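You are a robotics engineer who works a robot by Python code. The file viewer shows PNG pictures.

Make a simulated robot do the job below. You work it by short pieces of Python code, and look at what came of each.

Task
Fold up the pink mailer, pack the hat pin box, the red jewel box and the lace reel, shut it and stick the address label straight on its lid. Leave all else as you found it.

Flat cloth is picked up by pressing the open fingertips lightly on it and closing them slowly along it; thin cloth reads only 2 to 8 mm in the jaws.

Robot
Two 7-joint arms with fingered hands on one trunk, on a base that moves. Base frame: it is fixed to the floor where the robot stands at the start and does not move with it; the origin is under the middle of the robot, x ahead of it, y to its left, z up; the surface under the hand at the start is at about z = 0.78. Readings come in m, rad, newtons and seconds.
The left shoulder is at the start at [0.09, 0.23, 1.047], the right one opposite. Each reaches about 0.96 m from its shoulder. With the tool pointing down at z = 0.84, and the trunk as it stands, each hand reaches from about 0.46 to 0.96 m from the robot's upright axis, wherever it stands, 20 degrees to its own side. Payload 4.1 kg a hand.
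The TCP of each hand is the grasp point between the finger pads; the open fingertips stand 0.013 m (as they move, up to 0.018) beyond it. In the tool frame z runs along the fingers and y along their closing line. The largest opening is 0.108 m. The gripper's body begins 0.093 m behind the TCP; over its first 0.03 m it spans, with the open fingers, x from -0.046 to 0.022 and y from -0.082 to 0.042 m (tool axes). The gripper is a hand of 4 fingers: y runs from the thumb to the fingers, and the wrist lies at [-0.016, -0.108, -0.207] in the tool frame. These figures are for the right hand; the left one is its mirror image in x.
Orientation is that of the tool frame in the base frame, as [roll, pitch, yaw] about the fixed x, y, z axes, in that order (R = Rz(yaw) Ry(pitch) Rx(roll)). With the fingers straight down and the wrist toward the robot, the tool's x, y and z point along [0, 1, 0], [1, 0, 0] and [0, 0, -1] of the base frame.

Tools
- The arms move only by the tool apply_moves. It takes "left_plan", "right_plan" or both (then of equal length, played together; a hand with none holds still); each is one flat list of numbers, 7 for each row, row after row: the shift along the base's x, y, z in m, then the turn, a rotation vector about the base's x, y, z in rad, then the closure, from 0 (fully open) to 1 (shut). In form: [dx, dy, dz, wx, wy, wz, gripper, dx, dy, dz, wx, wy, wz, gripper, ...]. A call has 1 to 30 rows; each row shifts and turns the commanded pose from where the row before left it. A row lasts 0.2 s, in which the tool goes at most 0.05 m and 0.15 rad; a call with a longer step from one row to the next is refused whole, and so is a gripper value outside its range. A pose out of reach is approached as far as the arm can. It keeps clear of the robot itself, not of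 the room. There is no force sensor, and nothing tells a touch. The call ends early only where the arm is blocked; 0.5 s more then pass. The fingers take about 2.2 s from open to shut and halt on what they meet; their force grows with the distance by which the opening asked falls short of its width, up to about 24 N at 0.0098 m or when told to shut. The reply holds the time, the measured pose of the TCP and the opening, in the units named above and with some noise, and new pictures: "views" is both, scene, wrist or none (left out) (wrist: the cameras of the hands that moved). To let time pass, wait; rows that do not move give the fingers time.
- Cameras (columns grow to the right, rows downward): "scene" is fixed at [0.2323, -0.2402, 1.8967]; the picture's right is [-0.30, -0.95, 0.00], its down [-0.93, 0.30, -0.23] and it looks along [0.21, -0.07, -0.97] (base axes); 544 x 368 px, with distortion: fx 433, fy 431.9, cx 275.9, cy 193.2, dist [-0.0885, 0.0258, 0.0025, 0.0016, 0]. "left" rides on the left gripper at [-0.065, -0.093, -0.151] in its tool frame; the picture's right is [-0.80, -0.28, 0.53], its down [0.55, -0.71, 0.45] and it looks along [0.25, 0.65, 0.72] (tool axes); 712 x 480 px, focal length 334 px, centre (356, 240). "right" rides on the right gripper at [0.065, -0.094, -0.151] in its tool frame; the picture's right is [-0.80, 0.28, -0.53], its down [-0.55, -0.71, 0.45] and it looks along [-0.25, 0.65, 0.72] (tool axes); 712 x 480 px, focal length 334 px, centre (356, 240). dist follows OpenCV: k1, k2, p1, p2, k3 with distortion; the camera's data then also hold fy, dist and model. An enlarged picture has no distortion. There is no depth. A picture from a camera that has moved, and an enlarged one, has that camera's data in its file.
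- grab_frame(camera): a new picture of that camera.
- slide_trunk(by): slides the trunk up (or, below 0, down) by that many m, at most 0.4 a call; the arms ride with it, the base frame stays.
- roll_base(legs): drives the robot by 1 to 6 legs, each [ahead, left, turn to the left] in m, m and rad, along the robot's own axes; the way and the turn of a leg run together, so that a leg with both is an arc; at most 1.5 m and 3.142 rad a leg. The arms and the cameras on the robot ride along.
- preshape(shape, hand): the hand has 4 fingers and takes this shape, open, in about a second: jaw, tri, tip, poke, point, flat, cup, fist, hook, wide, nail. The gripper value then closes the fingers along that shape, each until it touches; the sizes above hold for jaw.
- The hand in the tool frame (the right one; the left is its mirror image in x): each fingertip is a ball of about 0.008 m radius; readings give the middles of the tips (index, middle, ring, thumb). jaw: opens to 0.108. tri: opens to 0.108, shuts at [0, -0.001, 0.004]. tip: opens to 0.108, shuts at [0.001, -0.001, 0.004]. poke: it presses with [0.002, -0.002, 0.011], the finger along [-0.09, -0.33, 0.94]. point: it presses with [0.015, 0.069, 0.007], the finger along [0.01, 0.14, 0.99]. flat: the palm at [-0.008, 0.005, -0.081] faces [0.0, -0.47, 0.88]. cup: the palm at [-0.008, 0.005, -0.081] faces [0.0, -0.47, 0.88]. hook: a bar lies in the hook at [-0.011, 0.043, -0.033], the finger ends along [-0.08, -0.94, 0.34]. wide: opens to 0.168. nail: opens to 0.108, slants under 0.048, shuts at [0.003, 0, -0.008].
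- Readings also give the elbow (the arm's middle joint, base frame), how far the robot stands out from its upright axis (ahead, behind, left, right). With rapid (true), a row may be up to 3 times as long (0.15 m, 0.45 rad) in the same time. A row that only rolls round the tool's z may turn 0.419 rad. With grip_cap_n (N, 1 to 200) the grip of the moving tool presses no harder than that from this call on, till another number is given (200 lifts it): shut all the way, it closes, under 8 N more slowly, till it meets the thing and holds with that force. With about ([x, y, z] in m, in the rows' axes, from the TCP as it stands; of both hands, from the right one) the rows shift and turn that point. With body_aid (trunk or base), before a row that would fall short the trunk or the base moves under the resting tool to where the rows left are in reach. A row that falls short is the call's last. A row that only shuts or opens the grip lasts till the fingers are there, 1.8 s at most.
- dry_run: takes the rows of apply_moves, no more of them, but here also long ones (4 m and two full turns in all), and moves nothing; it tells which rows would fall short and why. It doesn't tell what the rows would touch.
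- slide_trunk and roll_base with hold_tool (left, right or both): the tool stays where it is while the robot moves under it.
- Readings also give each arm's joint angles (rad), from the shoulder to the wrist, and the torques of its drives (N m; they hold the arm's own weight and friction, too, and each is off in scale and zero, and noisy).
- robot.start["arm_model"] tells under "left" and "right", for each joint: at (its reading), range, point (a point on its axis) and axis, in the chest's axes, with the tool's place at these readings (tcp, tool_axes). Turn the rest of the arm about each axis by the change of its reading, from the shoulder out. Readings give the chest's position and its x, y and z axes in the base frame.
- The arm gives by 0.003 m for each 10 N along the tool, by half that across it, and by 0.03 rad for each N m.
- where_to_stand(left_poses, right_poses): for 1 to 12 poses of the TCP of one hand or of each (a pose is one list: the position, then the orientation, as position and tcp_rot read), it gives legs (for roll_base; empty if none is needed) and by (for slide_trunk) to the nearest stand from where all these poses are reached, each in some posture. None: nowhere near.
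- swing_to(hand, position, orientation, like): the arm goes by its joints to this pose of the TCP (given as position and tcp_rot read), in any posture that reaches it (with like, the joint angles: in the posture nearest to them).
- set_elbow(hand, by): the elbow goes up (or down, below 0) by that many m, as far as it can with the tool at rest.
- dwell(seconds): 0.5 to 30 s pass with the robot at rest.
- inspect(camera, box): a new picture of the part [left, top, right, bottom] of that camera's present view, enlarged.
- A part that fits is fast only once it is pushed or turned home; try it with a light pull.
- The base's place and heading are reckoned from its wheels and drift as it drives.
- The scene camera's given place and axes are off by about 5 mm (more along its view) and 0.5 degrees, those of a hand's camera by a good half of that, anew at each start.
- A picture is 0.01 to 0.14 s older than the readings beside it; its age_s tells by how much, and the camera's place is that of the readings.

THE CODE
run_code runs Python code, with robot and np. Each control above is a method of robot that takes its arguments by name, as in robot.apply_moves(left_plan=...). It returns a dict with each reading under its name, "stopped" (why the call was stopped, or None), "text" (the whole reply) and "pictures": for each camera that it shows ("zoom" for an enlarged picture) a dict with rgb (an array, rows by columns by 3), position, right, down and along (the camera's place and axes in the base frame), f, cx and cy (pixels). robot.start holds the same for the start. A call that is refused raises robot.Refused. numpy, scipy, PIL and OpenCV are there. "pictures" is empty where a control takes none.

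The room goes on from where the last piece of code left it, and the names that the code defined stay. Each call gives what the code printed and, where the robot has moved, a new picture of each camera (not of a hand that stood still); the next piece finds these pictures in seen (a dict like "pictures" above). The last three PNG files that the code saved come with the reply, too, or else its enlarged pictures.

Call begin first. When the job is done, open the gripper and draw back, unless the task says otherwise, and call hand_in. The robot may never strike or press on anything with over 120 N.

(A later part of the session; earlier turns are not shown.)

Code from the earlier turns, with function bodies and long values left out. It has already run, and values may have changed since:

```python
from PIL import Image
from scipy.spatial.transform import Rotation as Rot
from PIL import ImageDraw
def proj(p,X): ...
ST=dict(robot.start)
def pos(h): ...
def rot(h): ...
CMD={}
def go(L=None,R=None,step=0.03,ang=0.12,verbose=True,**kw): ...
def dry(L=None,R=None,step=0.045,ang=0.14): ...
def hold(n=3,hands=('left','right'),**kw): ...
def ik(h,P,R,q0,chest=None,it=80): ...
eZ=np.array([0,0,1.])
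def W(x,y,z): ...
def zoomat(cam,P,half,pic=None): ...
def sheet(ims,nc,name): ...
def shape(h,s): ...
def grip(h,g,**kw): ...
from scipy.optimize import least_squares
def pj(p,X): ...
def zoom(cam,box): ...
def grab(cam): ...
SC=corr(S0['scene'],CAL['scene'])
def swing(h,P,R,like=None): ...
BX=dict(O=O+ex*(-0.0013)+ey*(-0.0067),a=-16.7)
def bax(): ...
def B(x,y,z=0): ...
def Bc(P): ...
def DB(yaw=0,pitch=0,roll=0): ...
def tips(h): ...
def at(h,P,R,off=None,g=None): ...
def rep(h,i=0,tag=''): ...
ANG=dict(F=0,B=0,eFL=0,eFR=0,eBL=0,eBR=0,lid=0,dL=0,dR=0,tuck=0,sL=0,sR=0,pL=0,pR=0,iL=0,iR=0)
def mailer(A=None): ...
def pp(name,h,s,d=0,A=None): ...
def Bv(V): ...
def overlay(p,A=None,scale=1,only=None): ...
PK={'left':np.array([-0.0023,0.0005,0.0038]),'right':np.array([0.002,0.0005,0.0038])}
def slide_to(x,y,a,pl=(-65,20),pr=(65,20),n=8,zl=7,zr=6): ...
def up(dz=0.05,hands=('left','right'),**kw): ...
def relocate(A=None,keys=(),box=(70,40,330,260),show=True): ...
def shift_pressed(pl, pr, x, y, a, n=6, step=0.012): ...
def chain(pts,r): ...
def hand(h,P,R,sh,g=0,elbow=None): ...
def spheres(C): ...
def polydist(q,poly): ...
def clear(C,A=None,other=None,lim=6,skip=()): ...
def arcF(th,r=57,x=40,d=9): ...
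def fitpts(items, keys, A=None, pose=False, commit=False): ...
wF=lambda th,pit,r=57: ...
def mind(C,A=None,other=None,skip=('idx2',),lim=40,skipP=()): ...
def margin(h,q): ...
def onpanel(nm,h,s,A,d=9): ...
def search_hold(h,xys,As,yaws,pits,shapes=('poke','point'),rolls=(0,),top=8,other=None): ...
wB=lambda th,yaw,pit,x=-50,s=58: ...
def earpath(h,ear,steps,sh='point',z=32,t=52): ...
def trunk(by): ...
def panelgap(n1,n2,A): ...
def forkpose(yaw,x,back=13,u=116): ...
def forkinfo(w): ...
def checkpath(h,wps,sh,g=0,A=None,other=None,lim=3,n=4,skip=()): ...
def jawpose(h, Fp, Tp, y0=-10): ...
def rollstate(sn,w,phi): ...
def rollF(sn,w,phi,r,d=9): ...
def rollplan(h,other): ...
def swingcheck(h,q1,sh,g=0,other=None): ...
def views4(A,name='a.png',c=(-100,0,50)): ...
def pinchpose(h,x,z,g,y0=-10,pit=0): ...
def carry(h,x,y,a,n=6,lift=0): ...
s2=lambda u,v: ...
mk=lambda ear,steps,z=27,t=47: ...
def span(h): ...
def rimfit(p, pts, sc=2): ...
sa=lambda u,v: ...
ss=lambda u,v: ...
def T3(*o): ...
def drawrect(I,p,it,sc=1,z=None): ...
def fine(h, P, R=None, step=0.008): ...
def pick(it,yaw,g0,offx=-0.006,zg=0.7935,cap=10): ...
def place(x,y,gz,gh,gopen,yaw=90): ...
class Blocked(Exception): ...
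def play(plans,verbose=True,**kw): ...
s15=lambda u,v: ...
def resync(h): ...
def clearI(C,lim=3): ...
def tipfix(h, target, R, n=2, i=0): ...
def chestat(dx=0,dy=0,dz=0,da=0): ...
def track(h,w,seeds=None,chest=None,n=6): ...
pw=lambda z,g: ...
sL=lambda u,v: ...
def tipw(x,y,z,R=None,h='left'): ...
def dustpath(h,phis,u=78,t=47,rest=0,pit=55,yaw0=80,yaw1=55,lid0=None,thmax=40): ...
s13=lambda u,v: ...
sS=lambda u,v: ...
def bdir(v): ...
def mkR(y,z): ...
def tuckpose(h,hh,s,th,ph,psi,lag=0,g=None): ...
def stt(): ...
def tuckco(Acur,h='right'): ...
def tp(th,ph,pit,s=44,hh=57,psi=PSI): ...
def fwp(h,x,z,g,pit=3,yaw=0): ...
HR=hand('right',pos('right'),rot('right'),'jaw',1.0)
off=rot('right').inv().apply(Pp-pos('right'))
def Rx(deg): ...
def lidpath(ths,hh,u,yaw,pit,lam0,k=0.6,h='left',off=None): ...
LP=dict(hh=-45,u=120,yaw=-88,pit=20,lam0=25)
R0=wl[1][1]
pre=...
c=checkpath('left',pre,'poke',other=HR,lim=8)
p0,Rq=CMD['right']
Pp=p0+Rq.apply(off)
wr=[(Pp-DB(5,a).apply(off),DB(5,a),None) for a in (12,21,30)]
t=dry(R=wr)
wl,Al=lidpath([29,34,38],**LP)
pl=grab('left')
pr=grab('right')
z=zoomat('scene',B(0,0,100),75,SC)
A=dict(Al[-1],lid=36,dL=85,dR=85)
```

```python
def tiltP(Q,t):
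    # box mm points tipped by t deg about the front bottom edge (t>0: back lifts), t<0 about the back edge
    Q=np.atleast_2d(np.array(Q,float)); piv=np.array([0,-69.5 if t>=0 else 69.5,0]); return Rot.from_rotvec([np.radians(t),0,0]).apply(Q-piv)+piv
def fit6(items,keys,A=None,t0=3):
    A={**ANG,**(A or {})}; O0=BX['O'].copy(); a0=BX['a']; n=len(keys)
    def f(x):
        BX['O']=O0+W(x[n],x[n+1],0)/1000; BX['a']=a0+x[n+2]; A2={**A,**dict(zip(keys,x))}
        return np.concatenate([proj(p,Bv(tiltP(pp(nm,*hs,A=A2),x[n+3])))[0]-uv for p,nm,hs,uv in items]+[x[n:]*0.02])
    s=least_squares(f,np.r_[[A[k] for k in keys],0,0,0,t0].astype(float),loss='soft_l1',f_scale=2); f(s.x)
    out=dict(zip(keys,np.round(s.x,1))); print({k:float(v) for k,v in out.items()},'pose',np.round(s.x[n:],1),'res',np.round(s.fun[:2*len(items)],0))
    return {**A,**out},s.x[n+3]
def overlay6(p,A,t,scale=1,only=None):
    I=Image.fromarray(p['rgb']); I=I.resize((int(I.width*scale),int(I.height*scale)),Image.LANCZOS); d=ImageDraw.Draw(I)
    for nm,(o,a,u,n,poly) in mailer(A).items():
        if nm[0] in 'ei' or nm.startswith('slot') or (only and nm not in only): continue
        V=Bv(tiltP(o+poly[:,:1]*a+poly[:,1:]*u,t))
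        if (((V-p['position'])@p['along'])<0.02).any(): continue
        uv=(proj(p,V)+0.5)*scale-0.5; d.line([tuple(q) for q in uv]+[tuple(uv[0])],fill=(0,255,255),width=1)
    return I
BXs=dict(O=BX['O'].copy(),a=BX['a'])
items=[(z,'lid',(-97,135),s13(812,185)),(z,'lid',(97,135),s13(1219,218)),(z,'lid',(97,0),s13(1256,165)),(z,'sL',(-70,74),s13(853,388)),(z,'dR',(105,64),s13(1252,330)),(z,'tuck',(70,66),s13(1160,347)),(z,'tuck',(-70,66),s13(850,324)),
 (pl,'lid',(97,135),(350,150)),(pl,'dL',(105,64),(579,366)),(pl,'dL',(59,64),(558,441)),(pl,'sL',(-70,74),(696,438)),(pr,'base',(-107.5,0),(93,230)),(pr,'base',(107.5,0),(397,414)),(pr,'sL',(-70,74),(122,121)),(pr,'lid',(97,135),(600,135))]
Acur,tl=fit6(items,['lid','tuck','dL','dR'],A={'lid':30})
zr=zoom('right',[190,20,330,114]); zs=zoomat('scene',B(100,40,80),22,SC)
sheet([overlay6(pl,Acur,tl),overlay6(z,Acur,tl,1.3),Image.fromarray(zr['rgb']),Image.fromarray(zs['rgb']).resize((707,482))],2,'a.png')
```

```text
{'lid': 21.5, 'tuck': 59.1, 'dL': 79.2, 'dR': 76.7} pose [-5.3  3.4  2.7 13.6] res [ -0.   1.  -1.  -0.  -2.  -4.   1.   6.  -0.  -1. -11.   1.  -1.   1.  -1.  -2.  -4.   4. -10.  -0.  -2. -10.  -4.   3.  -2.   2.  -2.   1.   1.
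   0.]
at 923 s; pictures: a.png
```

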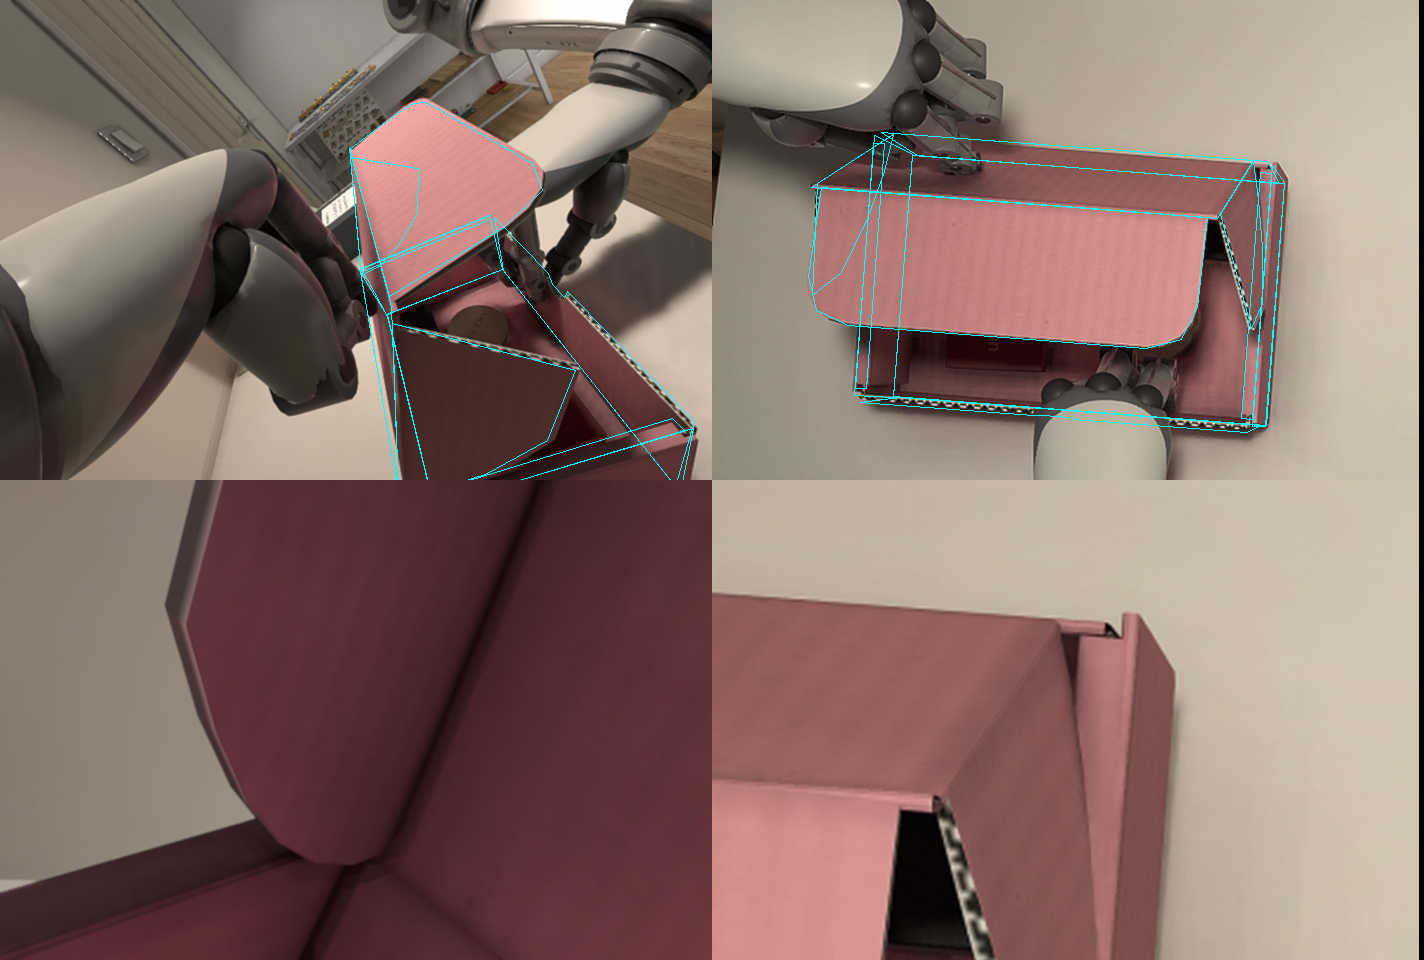

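```python
BX.update(O=BXs['O'].copy(),a=BXs['a'])
wl,Al=lidpath([32,24,15],**LP); wr=[(Pp-DB(5,a).apply(off),DB(5,a),None) for a in (21,12,3)]
go(L=wl,R=wr,step=0.006,ang=0.06); print(Bc(tips('right')).tolist(),ST['right_joint torques'])
wl,Al=lidpath([5,-5,-12],**LP); wl[2]=(wl[2][0],wl[1][1],None); go(L=wl,step=0.012)
back=[pre[2],pre[1],(B(-190,50,200),DB(-70,45),None)]
c=checkpath('left',back,'poke',other=HR,lim=8); t=dry(L=back); print(t[:100]); assert t.startswith('every'); go(L=back)
pl=grab('left'); pr=grab('right'); z=zoomat('scene',B(0,30,100),90,SC); sheet([overlay(pl,ANG,1),overlay(z,ANG,1.3),overlay(pr,ANG,1)],2,'a.png')
```

```text
left pos [ 0.6873 -0.1472  0.9764] err [ 0.0008 -0.0023  0.0004] rerr 0.006 w 0.0002
right pos [ 0.5394 -0.1565  0.8327] err [0.0017 0.0006 0.0027] rerr 0.008 w 0.0001
[[17.2, -67.4, 46.1], [34.6, -65.1, 48.2], [53.3, -65.8, 52.7], [25.8, -80.8, 49.7]] [13.95, 2.66, 3.97, 5.1, -0.06, -0.24, 0.16]
left pos [ 0.7386 -0.1699  0.9695] err [ 0.0008 -0.0009 -0.0006] rerr 0.001 w 0.0002
clearance: {}
every row is in reach
left fingertips at the last pose, as now bent (base frame): [[0.739, -0.016, 0
left pos [ 0.7419 -0.0128  0.9801] err [ 0.0015 -0.0007 -0.0009] rerr 0.006 w 0.0002
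at 932 s; pictures: scene, right, left, a.png
```

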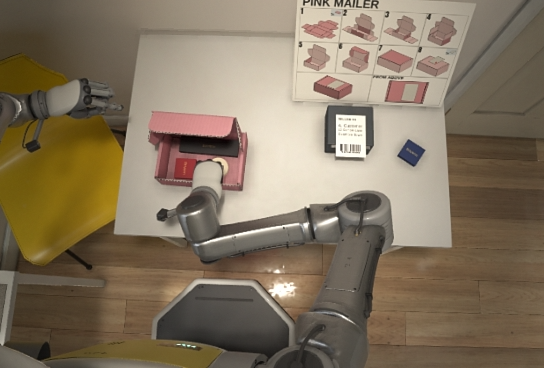

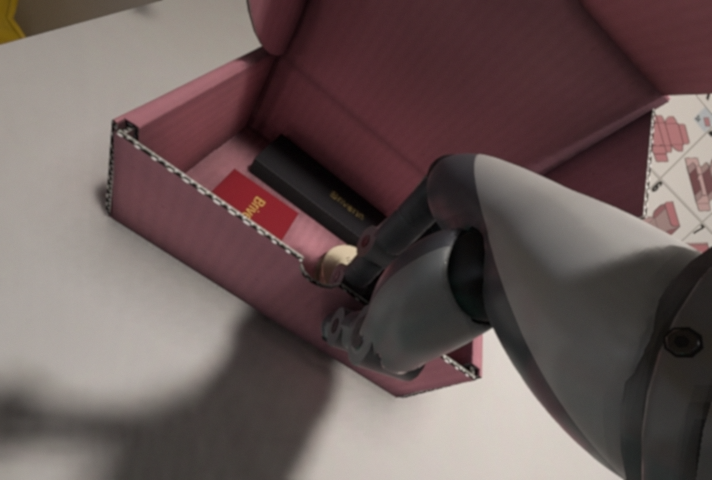

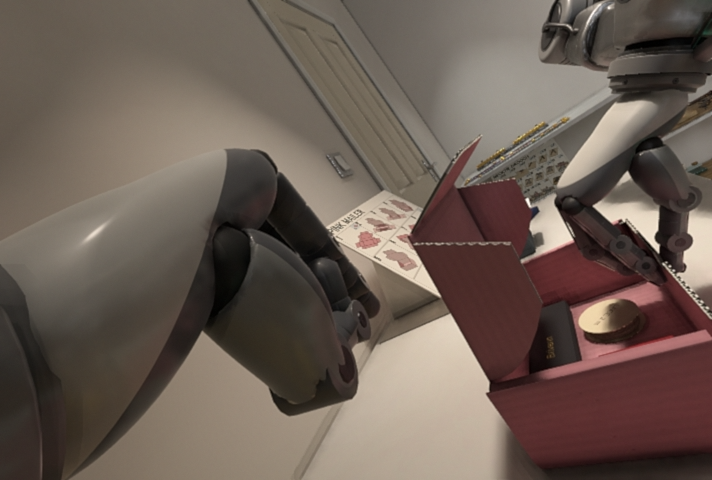

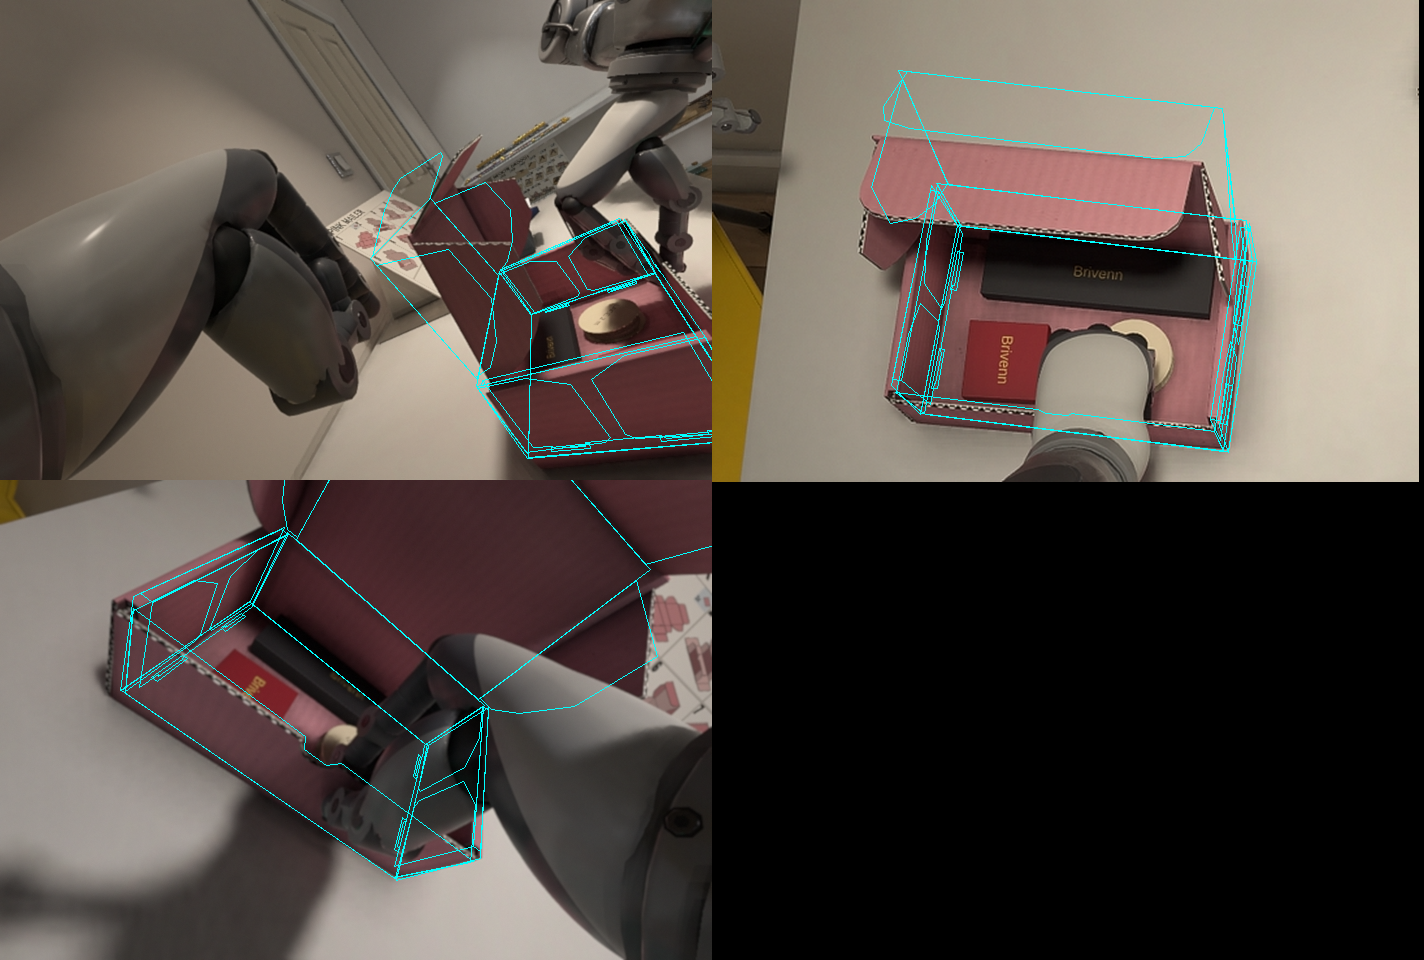

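```python
items=[(z,'lid',(-97,135),s13(874,137)),(z,'lid',(97,135),s13(1202,162)),(z,'sL',(-70,74),s13(886,394)),(z,'dR',(105,64),s13(1220,277)),(z,'dL',(105,64),s13(860,250)),(z,'dL',(59,64),s13(884,270)),(z,'tuck',(70,66),s13(1150,238)),(z,'tuck',(-70,66),s13(890,216)),(z,'base',(107.5,0),s13(1227,450)),
 (pl,'lid',(-97,135),(409,237)),(pl,'dL',(105,64),(511,244)),(pl,'dL',(59,64),(541,303)),(pl,'sL',(70,74),(486,393)),(pl,'dR',(105,64),(517,180)),(pr,'base',(-107.5,0),(110,216)),(pr,'base',(107.5,0),(397,396)),(pr,'sL',(-70,74),(111,121)),(pr,'lid',(97,135),(667,98))]
Acur,tl=fit6(items,['lid','tuck','dL','dR'],A={'lid':12},t0=0.5); ANG.update({k:Acur[k] for k in ('lid','tuck','dL','dR')})
sheet([overlay6(pl,Acur,tl),overlay6(z,Acur,tl,1.3),overlay6(pr,Acur,tl)],2,'a.png'); print(Bc(tips('right')).tolist())
```

```text
{'lid': 9.3, 'tuck': 56.0, 'dL': 82.5, 'dR': 77.7} pose [-4.8 -3.   2.6  0.8] res [ -1.   0.  -1.   0.   1.   4.   0.   2.   2.   3.   1.  -1. -10.  -1.  -1.   1.  -0.  -0.  -2.  -1.  -2.   1.  -2.   3.  -1.  -4.  -4.   1.  -3.
   1.  -2.   1.   2.   2.  -0.   0.]
[[18.9, -65.3, 46.1], [37.3, -63.8, 47.5], [55.1, -65.4, 52.7], [26.8, -79.1, 49.7]]
at 932 s; pictures: a.png
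```

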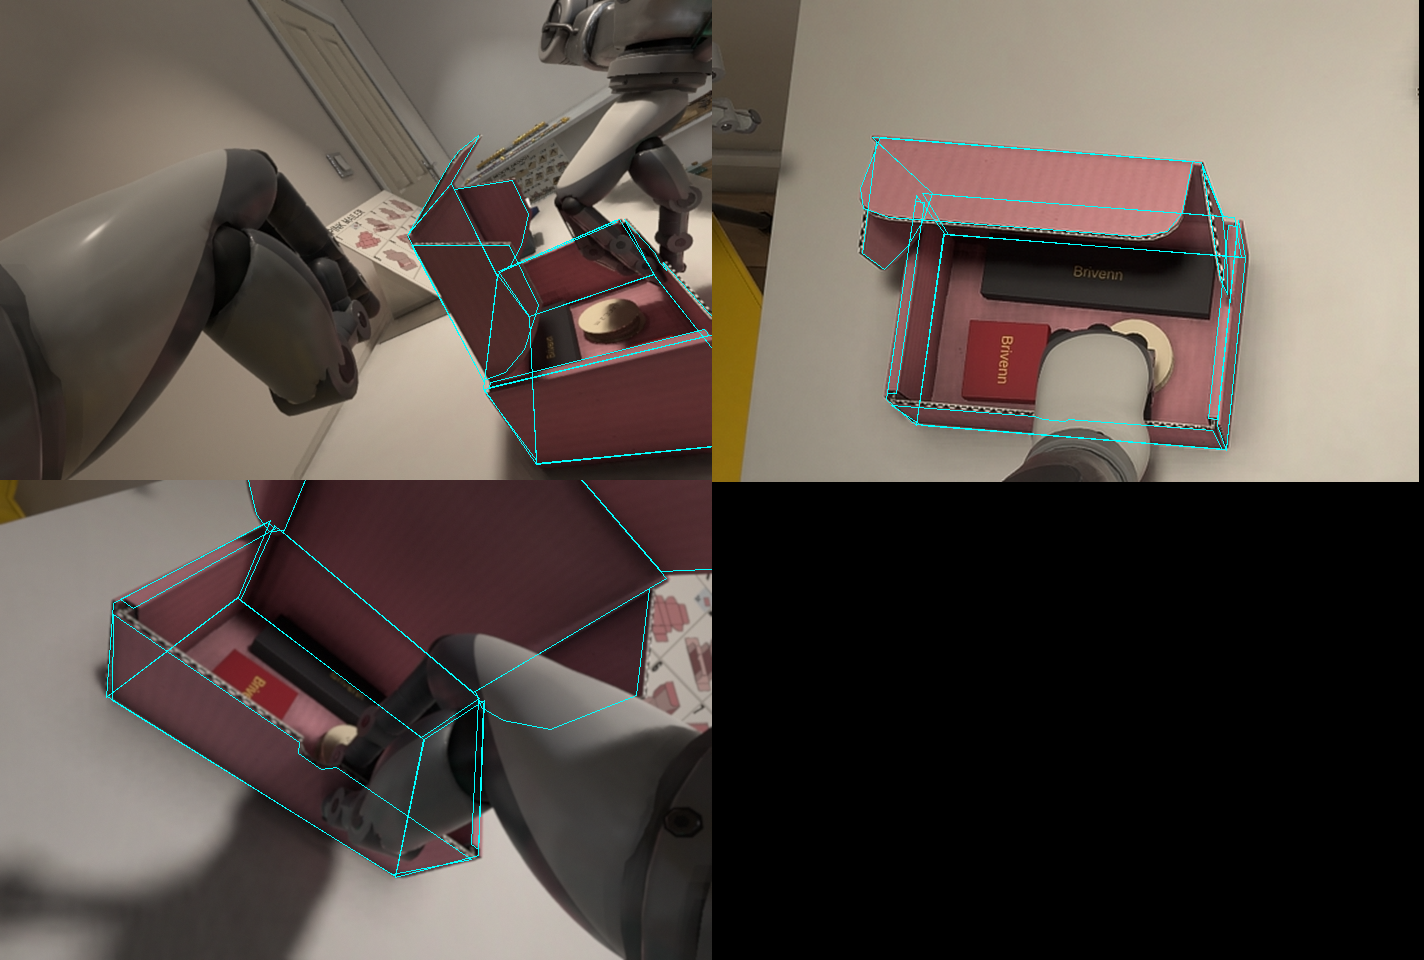

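```python
up(-0.002,('right',),step=0.003); HR=hand('right',pos('right'),rot('right'),'jaw',1.0)
def dustpath2(h,S,u=72,t=43,pit=50,yaw0=84,yaw1=60):
    nm='dL' if h=='left' else 'dR'; sx=-1 if h=='left' else 1; out=[]; As=[]
    for th,ph in S:
        A={'lid':th,nm:ph}; out.append(at(h,onpanel(nm,u,t,A),DB(sx*np.interp(ph,[0,120],[yaw0,yaw1]),pit),PK[h])); As.append(A)
    return out,As
wL,AsL=dustpath2('left',[(9,72),(9,82),(6,94),(0,104),(-7,113),(-13,121)])
for w_,A in zip(wL,AsL): print(round(A['lid']),A['dL'],clear(hand('left',w_[0],w_[1],'poke'),A,HR,6))
pre1=[(wL[0][0]-bax()[0]*0.03+eZ*0.01,wL[0][1],None)]
t=dry(L=pre1+wL); print(t[:60]); assert t.startswith('every')
go(L=pre1); go(L=wL,step=0.008); rep('left')
pl=grab('left'); z=zoomat('scene',B(0,30,100),90,SC); A=AsL[-1]; I=[overlay(pl,A,1),overlay(z,A,1.3)]
wb,_=dustpath2('left',[(-6,110),(-2,98),(0,86)])
go(L=wb+[(wb[-1][0]-bax()[0]*0.05+eZ*0.02,wb[-1][1],None)],step=0.012)
pl=grab('left'); pr=grab('right'); z=zoomat('scene',B(0,30,100),90,SC); A={'dL':87,'lid':-2}; I+=[overlay(pl,A,1),overlay(z,A,1.3)]; sheet(I,2,'a.png')
```

```text
9 72 {'idx2-dL': 0, 'idx1-dL': 1}
9 82 {'idx2-dL': 0, 'idx1-dL': 1}
6 94 {'idx2-dL': 0, 'idx1-dL': 0}
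0 104 {'idx2-dL': 0, 'idx1-dL': 1}
-7 113 {'idx2-dL': 0, 'idx1-dL': 2}
-13 121 {'idx2-dL': 0, 'idx1-dL': 3}
every row is in reach
left fingertips at the last pose, as n
left pos [ 0.697  -0.0273  0.933 ] err [ 0.0001 -0.0007 -0.0003] rerr 0.003 w 0.0002
left pos [ 0.6957 -0.0984  0.9374] err [ 0.0015 -0.0012  0.0008] rerr 0.003 w 0.0002
 [-82.3  51.7 154.5] [ 1.5 -1.2  0.8] [-0.0035, 0.0, 0.0029] [11.72, 6.22, 5.21, 5.67, 0.54, 0.59, 0.15]
left pos [ 0.7085 -0.0214  0.9507] err [ 0.0015 -0.0016  0.0009] rerr 0.003 w 0.0002
at 940 s; pictures: scene, left, a.png
```

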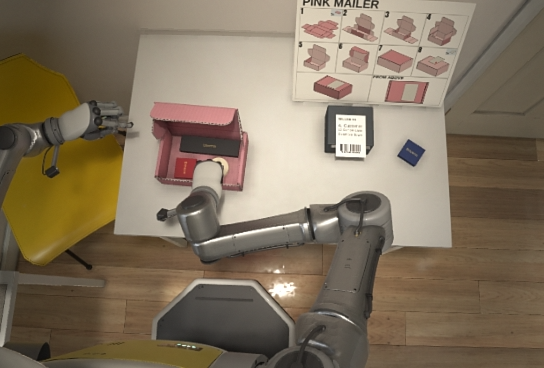

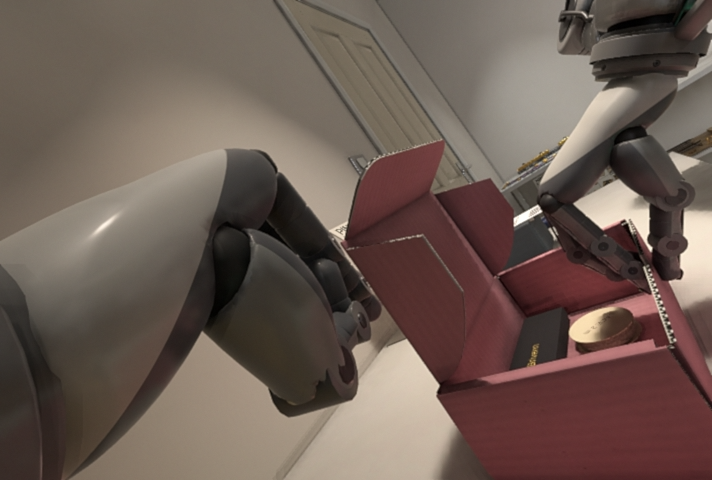

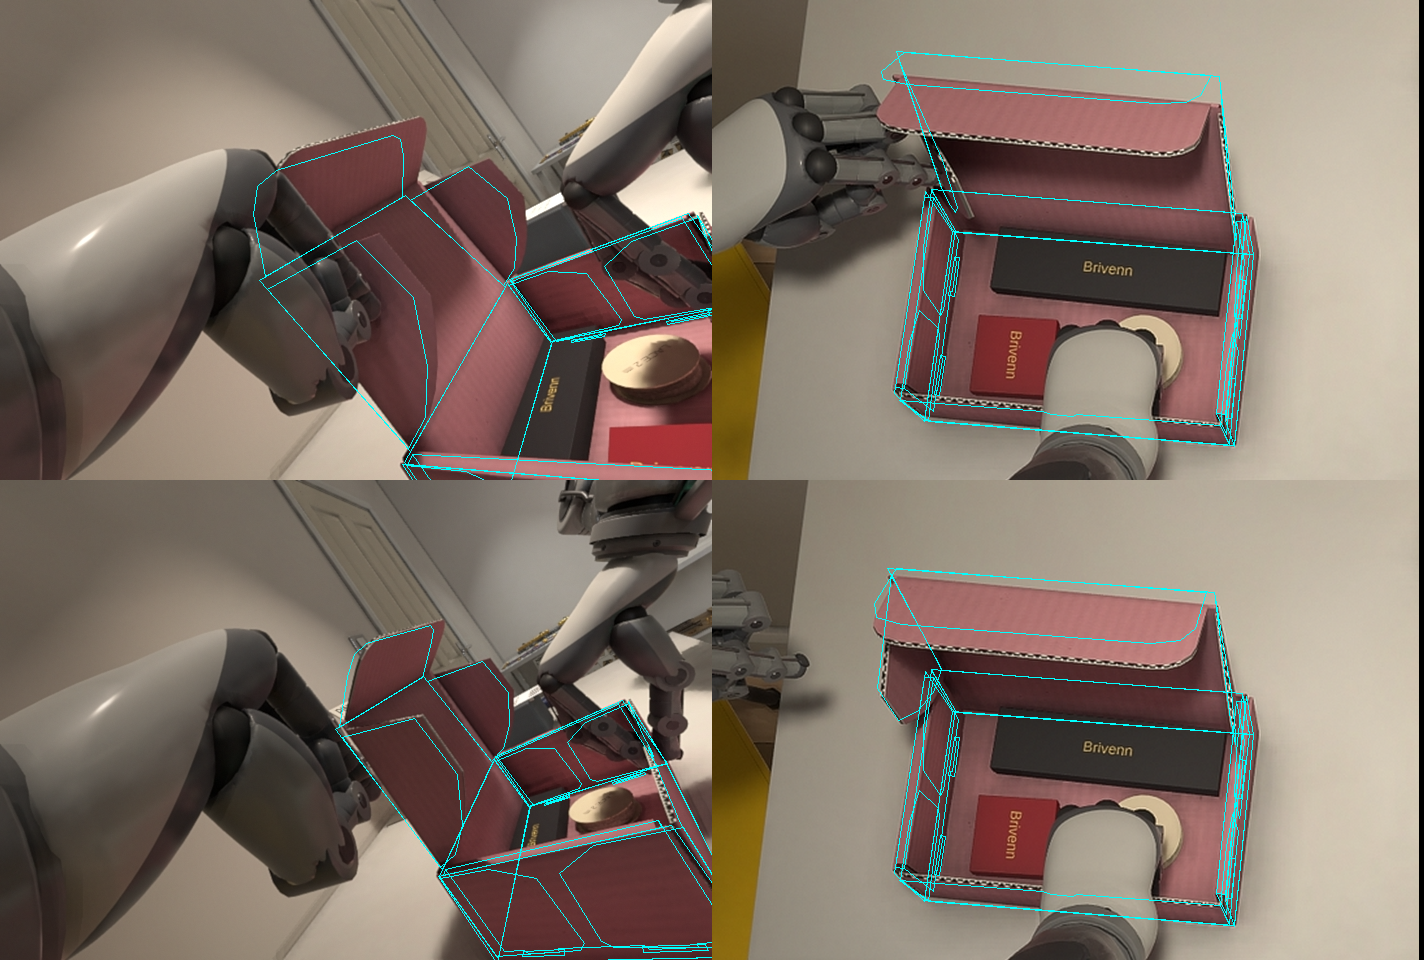

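```python
ANG.update(dL=88,lid=1,tuck=59)
up(0.007,('right',),step=0.003); grip('right',0.7); up(0.065,('right',),step=0.015)
wr=[(B(130,-85,130),DB(25,5),None),(B(230,-40,160),DB(55,20),None),(W(0.22,0.60,1.0),DB(62,35),None)]
wl=[(B(-240,10,190),DB(-65,40),None),(B(-290,-20,190),DB(-55,25),None),(B(-300,-50,170),DB(-50,15),None)]
checkpath('right',wr,'jaw',0.7,lim=12); checkpath('left',wl,'poke',lim=12); t=dry(L=wl,R=wr); print(t[:200]); assert t.startswith('every')
go(L=wl,R=wr); shape('right','poke'); shape('left','jaw'); grip('left',0.7); print(ST['left_joint angles'],ST['right_joint angles'])
pl=grab('left'); pr=grab('right'); z=zoomat('scene',B(0,30,100),90,SC); sheet([overlay(pl,ANG,1),overlay(z,ANG,1.3),overlay(pr,ANG,1)],2,'a.png')
```

```text
clearance: {}
clearance: {}
every row is in reach
left fingertips at the last pose, as now bent (base frame): [[0.68, 0.138, 0.948], [0.686, 0.157, 1.0], [0.702, 0.168, 1.006], [0.673, 0.151, 0.993]]
right fingertips at the last
left pos [0.6842 0.1373 0.9496] err [ 0.002  -0.0017 -0.0014] rerr 0.006 w 0.0002
right pos [ 0.4893 -0.4092  0.999 ] err [ 0.0007  0.0027 -0.001 ] rerr 0.004 w 0.0329
[0.14, 1.269, -0.421, 2.171, 1.412, -0.623, -0.312] [0.258, 1.377, -0.82, 1.929, -0.133, 0.403, 1.148]
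at 953 s; pictures: scene, right, left, a.png
```

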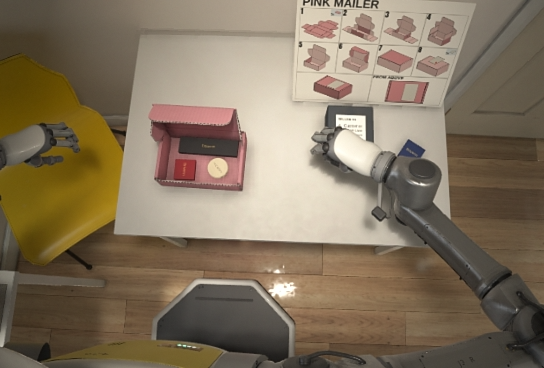

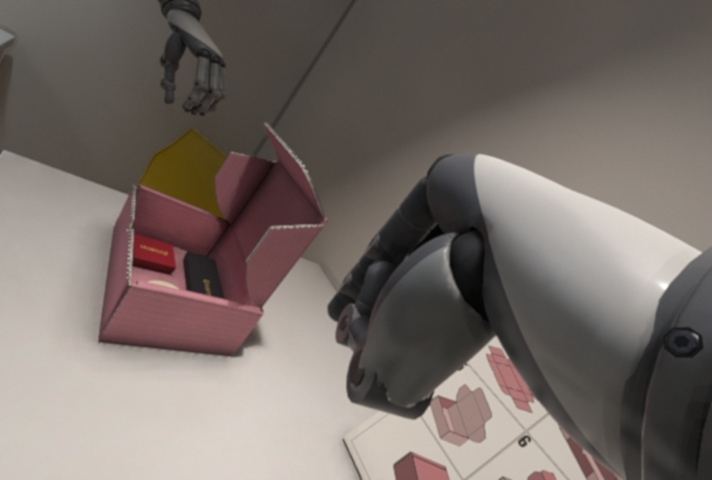

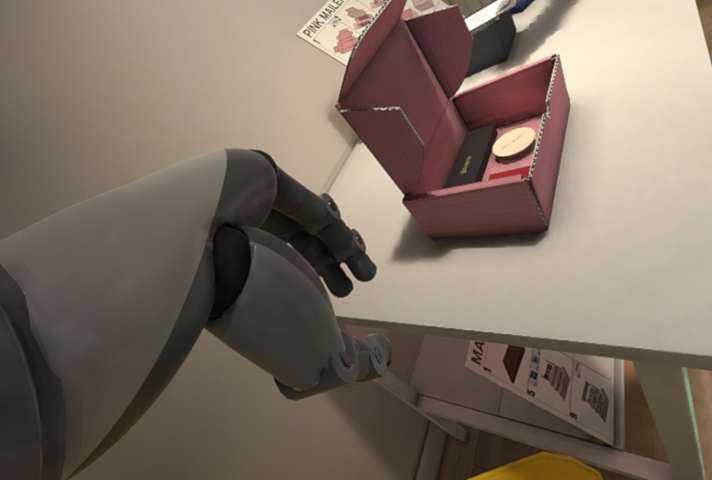

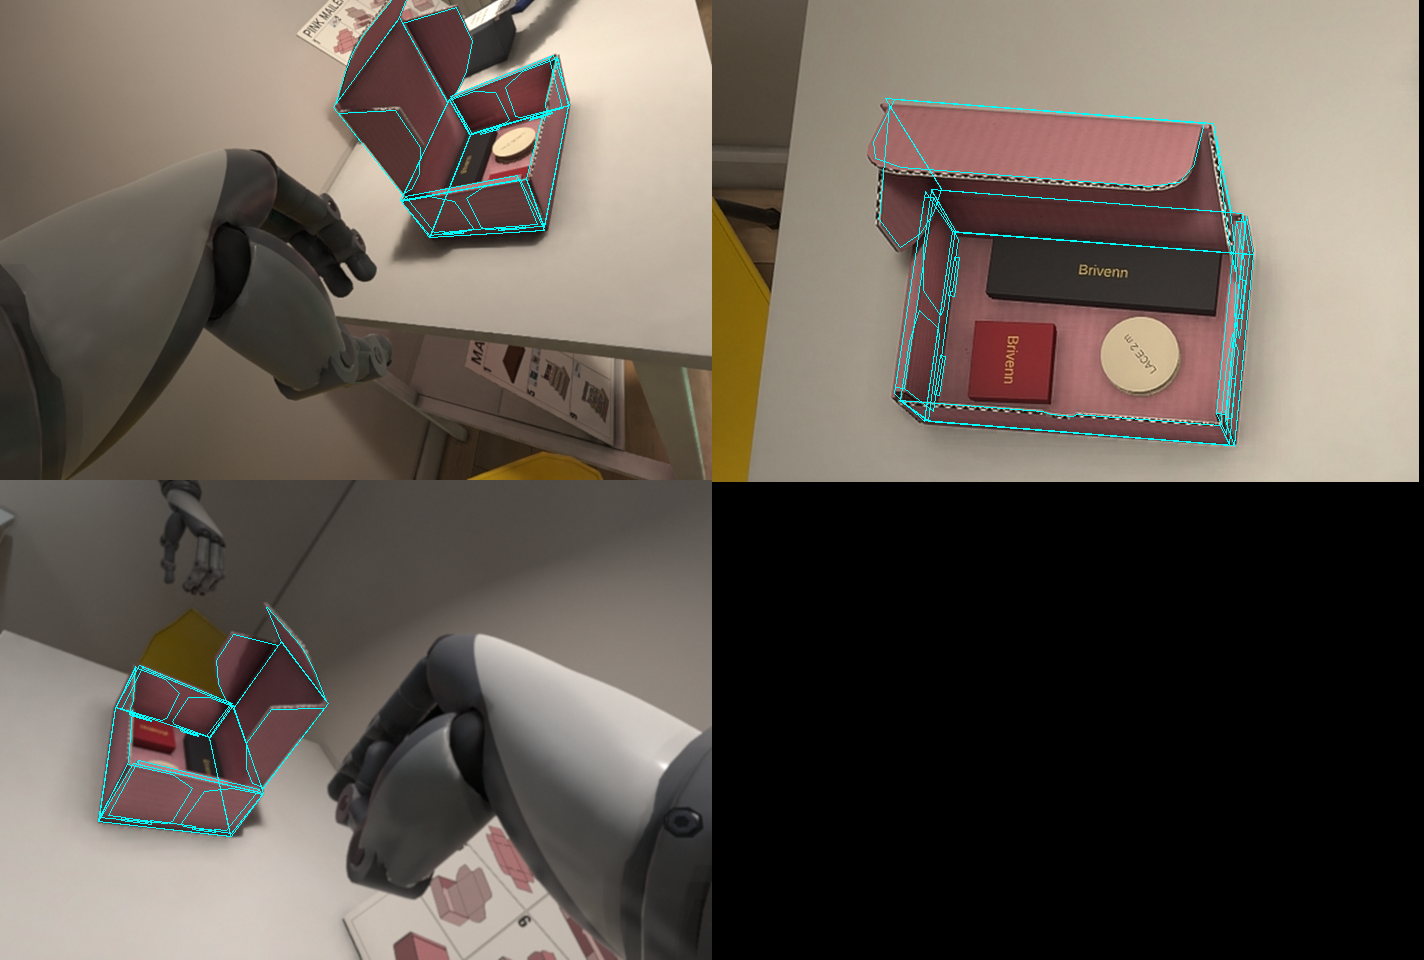

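```python
BX['O']=BX['O']-bax()[0]*0.0015-bax()[1]*0.001
wpL=[(B(-160,-85,135),DB(-25,5),0.7),fwp('left',-25,125,0.7,3,-4),fwp('left',-25,85,0.7,3,-4),fwp('left',-25,52,0.7,3,-4)]
c=checkpath('left',wpL,'jaw',0.7,lim=8); t=dry(L=wpL); print(t[:200]); assert t.startswith('every') and not c
go(L=wpL[:2]); eL_=fine('left',wpL[2][0]); go(L=(wpL[3][0]-eL_,None,None),step=0.008)
grip('left',1.0,grip_cap_n=200); print(Bc(tips('left')).tolist(),ST['left_joint torques'])
up(-0.007,('left',),step=0.003); hold(1,('left',),verbose=False); print(Bc(tips('left')).tolist(),ST['left_joint torques'],(pos('left')-CMD['left'][0])*1000)
Ps=W(0.20,0.66,1.05); R0=DB(72,45)
q1,e,_=ik('right',Ps,R0,[0.35,0.8,0.1,1.6,2.1,-1.4,-1.05]); print(q1,e)
HL=hand('left',pos('left'),rot('left'),'jaw',1.0); c=swingcheck('right',q1,'poke',other=HL)
if not c: swing('right',Ps,R0,like=q1)
pr=grab('right'); z=zoomat('scene',B(0,30,100),90,SC); sheet([overlay(z,ANG,1.3),overlay(pr,ANG,1)],2,'a.png')
```

```text
clearance: {}
every row is in reach
left fingertips at the last pose, as now bent (base frame): [[0.573, -0.124, 0.833], [0.581, -0.107, 0.833], [0.591, -0.091, 0.837], [0.536, -0.093, 0.832]]
left pos [ 0.5528 -0.1044  0.9099] err [ 0.0009 -0.0014  0.0009] rerr 0.003 w 0.0344
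left pos [ 0.5549 -0.105   0.8365] err [ 0.0006 -0.0013  0.0003] rerr 0.004 w 0.0344
[[-12.1, -69.7, 53.2], [-34.5, -67.7, 52.0], [-52.1, -67.2, 56.4], [-24.9, -81.2, 52.9]] [7.95, -1.18, 2.98, 5.44, -1.04, 0.39, 0.15]
[[-14.6, -67.7, 49.6], [-38.6, -66.9, 50.1], [-52.6, -66.7, 55.3], [-24.4, -81.4, 51.0]] [4.52, 0.21, 1.55, 2.32, 0.62, -0.51, -0.02] [ 1.6254 -0.8192  6.2582]
[ 0.2676  0.6531  0.1553  1.8622  1.8689 -1.2324 -0.8817] 3.9531207996327885e-16
swing clearance {'ring1-sheet': 39, 'ring0-sheet': 39}
at 964 s; pictures: scene, left, a.png
```

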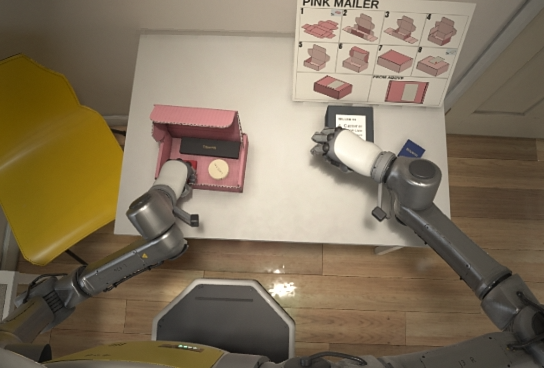

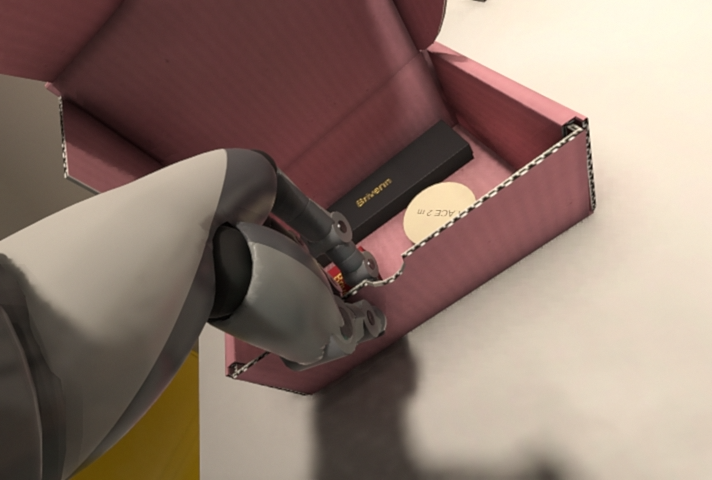

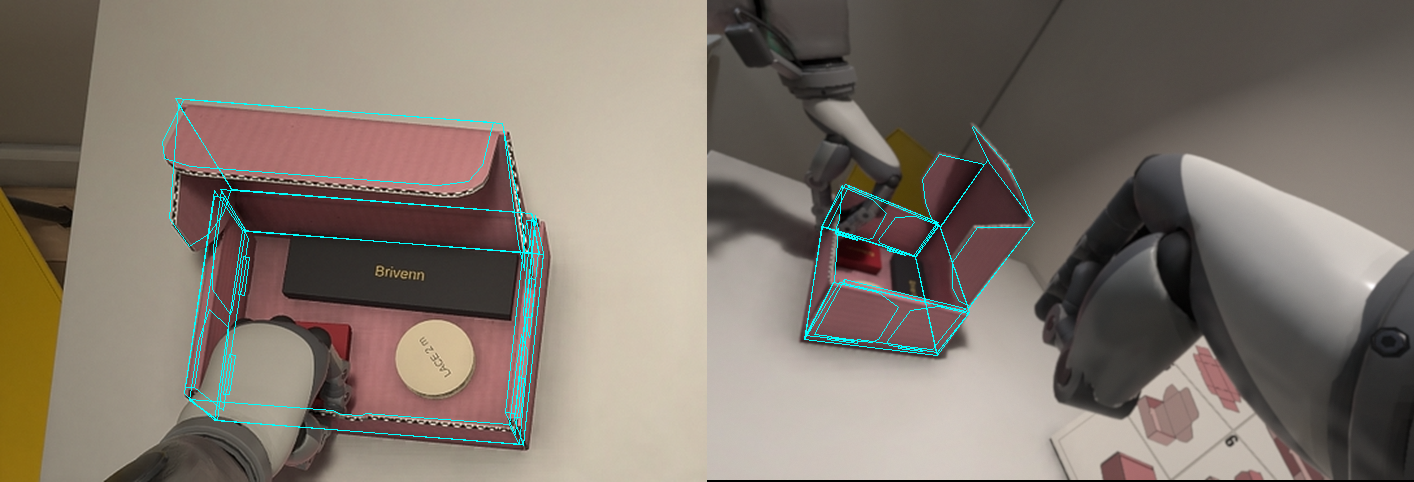

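```python
BX['O']=BX['O']+bax()[0]*0.003-bax()[1]*0.002; BX['a']-=0.7; ANG['lid']=1.5
w=(W(0.22,0.58,1.10),DB(66,38),None); print(dry(R=w)[:60]); go(R=w)
Ps=W(0.21,0.62,1.12); R0=DB(72,45)
q1,e,_=ik('right',Ps,R0,[0.27,0.8,0.1,1.8,2.0,-1.3,-0.9]); print(q1,e)
c=swingcheck('right',q1,'poke',other=HL); assert not c
swing('right',Ps,R0,like=q1)
wR,AsR=dustpath2('right',[(1.5,68),(2,78),(2,90),(-1,102),(-7,112),(-12,120)])
for w_,A in zip(wR,AsR): print(round(A['lid']),A['dR'],clear(hand('right',w_[0],w_[1],'poke'),A,HL,6))
pre1=[(wR[0][0]+bax()[0]*0.04+eZ*0.02,wR[0][1],None)]
c=checkpath('right',pre1,'poke',other=HL,lim=10); t=dry(R=pre1+wR); print(t[:60]); assert t.startswith('every') and not c
go(R=pre1); go(R=wR,step=0.008); rep('right')
pr=grab('right'); z=zoomat('scene',B(0,30,100),90,SC); A=AsR[-1]; I=[overlay(pr,A,1),overlay(z,A,1.3)]
wb,_=dustpath2('right',[(-6,110),(-2,98),(0,86)])
go(R=wb+[(wb[-1][0]+bax()[0]*0.05+eZ*0.02,wb[-1][1],None)],step=0.012)
pl=grab('left'); pr=grab('right'); z=zoomat('scene',B(0,30,100),90,SC); A={'dR':87,'lid':0}; I+=[overlay(pr,A,1),overlay(z,A,1.3)]; sheet(I,2,'a.png')
```

```text
every row is in reach
right fingertips at the last pose, as 
right pos [ 0.4696 -0.4032  1.0984] err [-0.0002  0.0019 -0.0016] rerr 0.003 w 0.0
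[ 0.2253  0.7377  0.2526  2.0501  1.9123 -1.2102 -0.6946] 3.273375785839478e-16
swing clearance {}
None [0.2101 0.6192 1.1205] [-0.0008  0.0002  0.0005] [0.194, 1.04, 0.056, 2.046, 2.157, -0.911, -0.85]
2 68 {'idx2-dR': 0, 'idx1-dR': 0}
2 78 {'idx2-dR': 0, 'idx1-dR': 0}
2 90 {'idx2-dR': 0, 'idx1-dR': 0}
-1 102 {'idx2-dR': 0, 'idx1-dR': 1}
-7 112 {'idx2-dR': 0, 'idx1-dR': 2}
-12 120 {'idx2-dR': 0, 'idx1-dR': 3}
clearance: {}
every row is in reach
right fingertips at the last pose, as 
right pos [ 0.5799 -0.3245  0.9461] err [ 0.0007 -0.0005 -0.0026] rerr 0.003 w 0.0
right pos [ 0.6209 -0.2573  0.936 ] err [-0.0003 -0.0002 -0.0003] rerr 0.004 w 0.0
 [ 84.2  47.7 152.6] [-0.3 -0.2 -0.3] [0.0033, -0.0007, 0.0029] [15.13, 5.13, 6.54, 8.41, -0.33, 0.78, 0.35]
right pos [ 0.5762 -0.321   0.9498] err [-0.0002 -0.0008 -0.    ] rerr 0.006 w 0.0
at 976 s; pictures: scene, right, a.png
```

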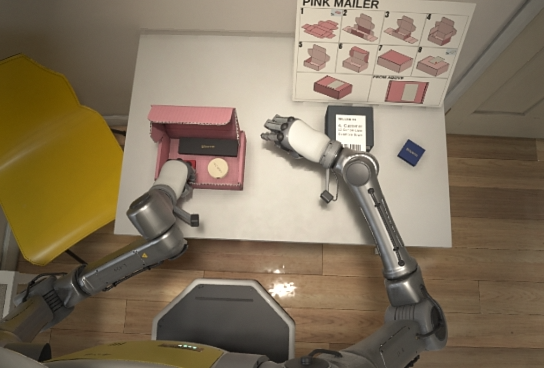

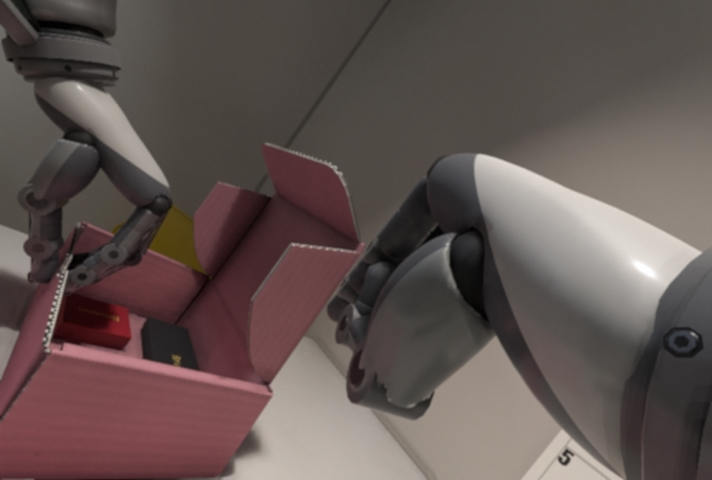

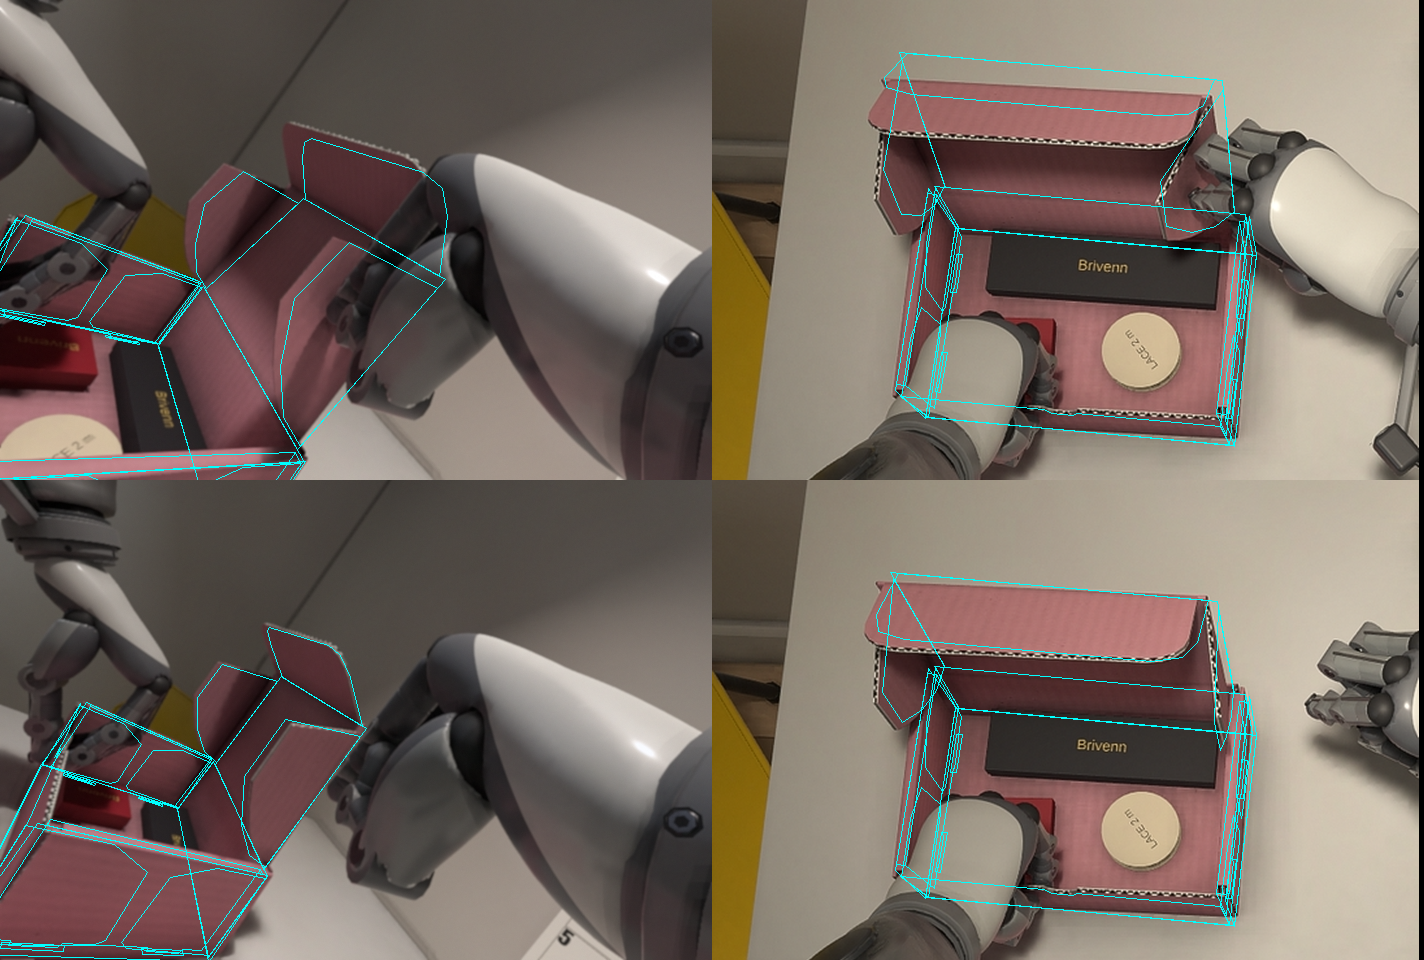

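```python
items=[(z,'lid',(-97,135),sS(877,583)),(z,'lid',(97,135),sS(1207,597)),(z,'dR',(105,64),sS(1218,706)),(z,'dL',(105,64),sS(876,698)),(z,'dL',(59,64),sS(896,730)),(z,'tuck',(70,66),sS(1155,661)),(z,'tuck',(-70,66),sS(895,649)),(z,'base',(107.5,0),sS(1237,916)),(z,'sR',(70,74),sS(1239,686)),
 (pr,'lid',(97,135),(365,245)),(pr,'dR',(105,64),(290,245)),(pr,'dR',(59,64),(250,303)),(pr,'sR',(70,74),(272,393)),(pr,'sR',(-70,74),(50,352)),(pr,'dL',(105,64),(218,181)),(pr,'base',(107.5,139),(218,476)),
 (pl,'sR',(-70,74),(590,120)),]
items=items[:-1]
Acur,tl=fit6(items,['lid','tuck','dL','dR'],A={'dR':85},t0=0.2); ANG.update({k:Acur[k] for k in ('lid','tuck','dL','dR')})
sheet([overlay6(pl,Acur,tl),overlay6(z,Acur,tl,1.3),overlay6(pr,Acur,tl)],2,'a.png')
```

```text
{'lid': 1.1, 'tuck': 58.6, 'dL': 87.0, 'dR': 83.0} pose [-1.7  1.8  2.7  0.3] res [ 2. -1.  1. -1.  0.  8. -1.  3.  0. -0. -6. -1.  2.  0.  0.  0.  3.  1. -0.  2.  1. -0.  1. -2.  0. -1.  3. -3. -1.  1. -2. -1.]
at 976 s; pictures: a.png
```

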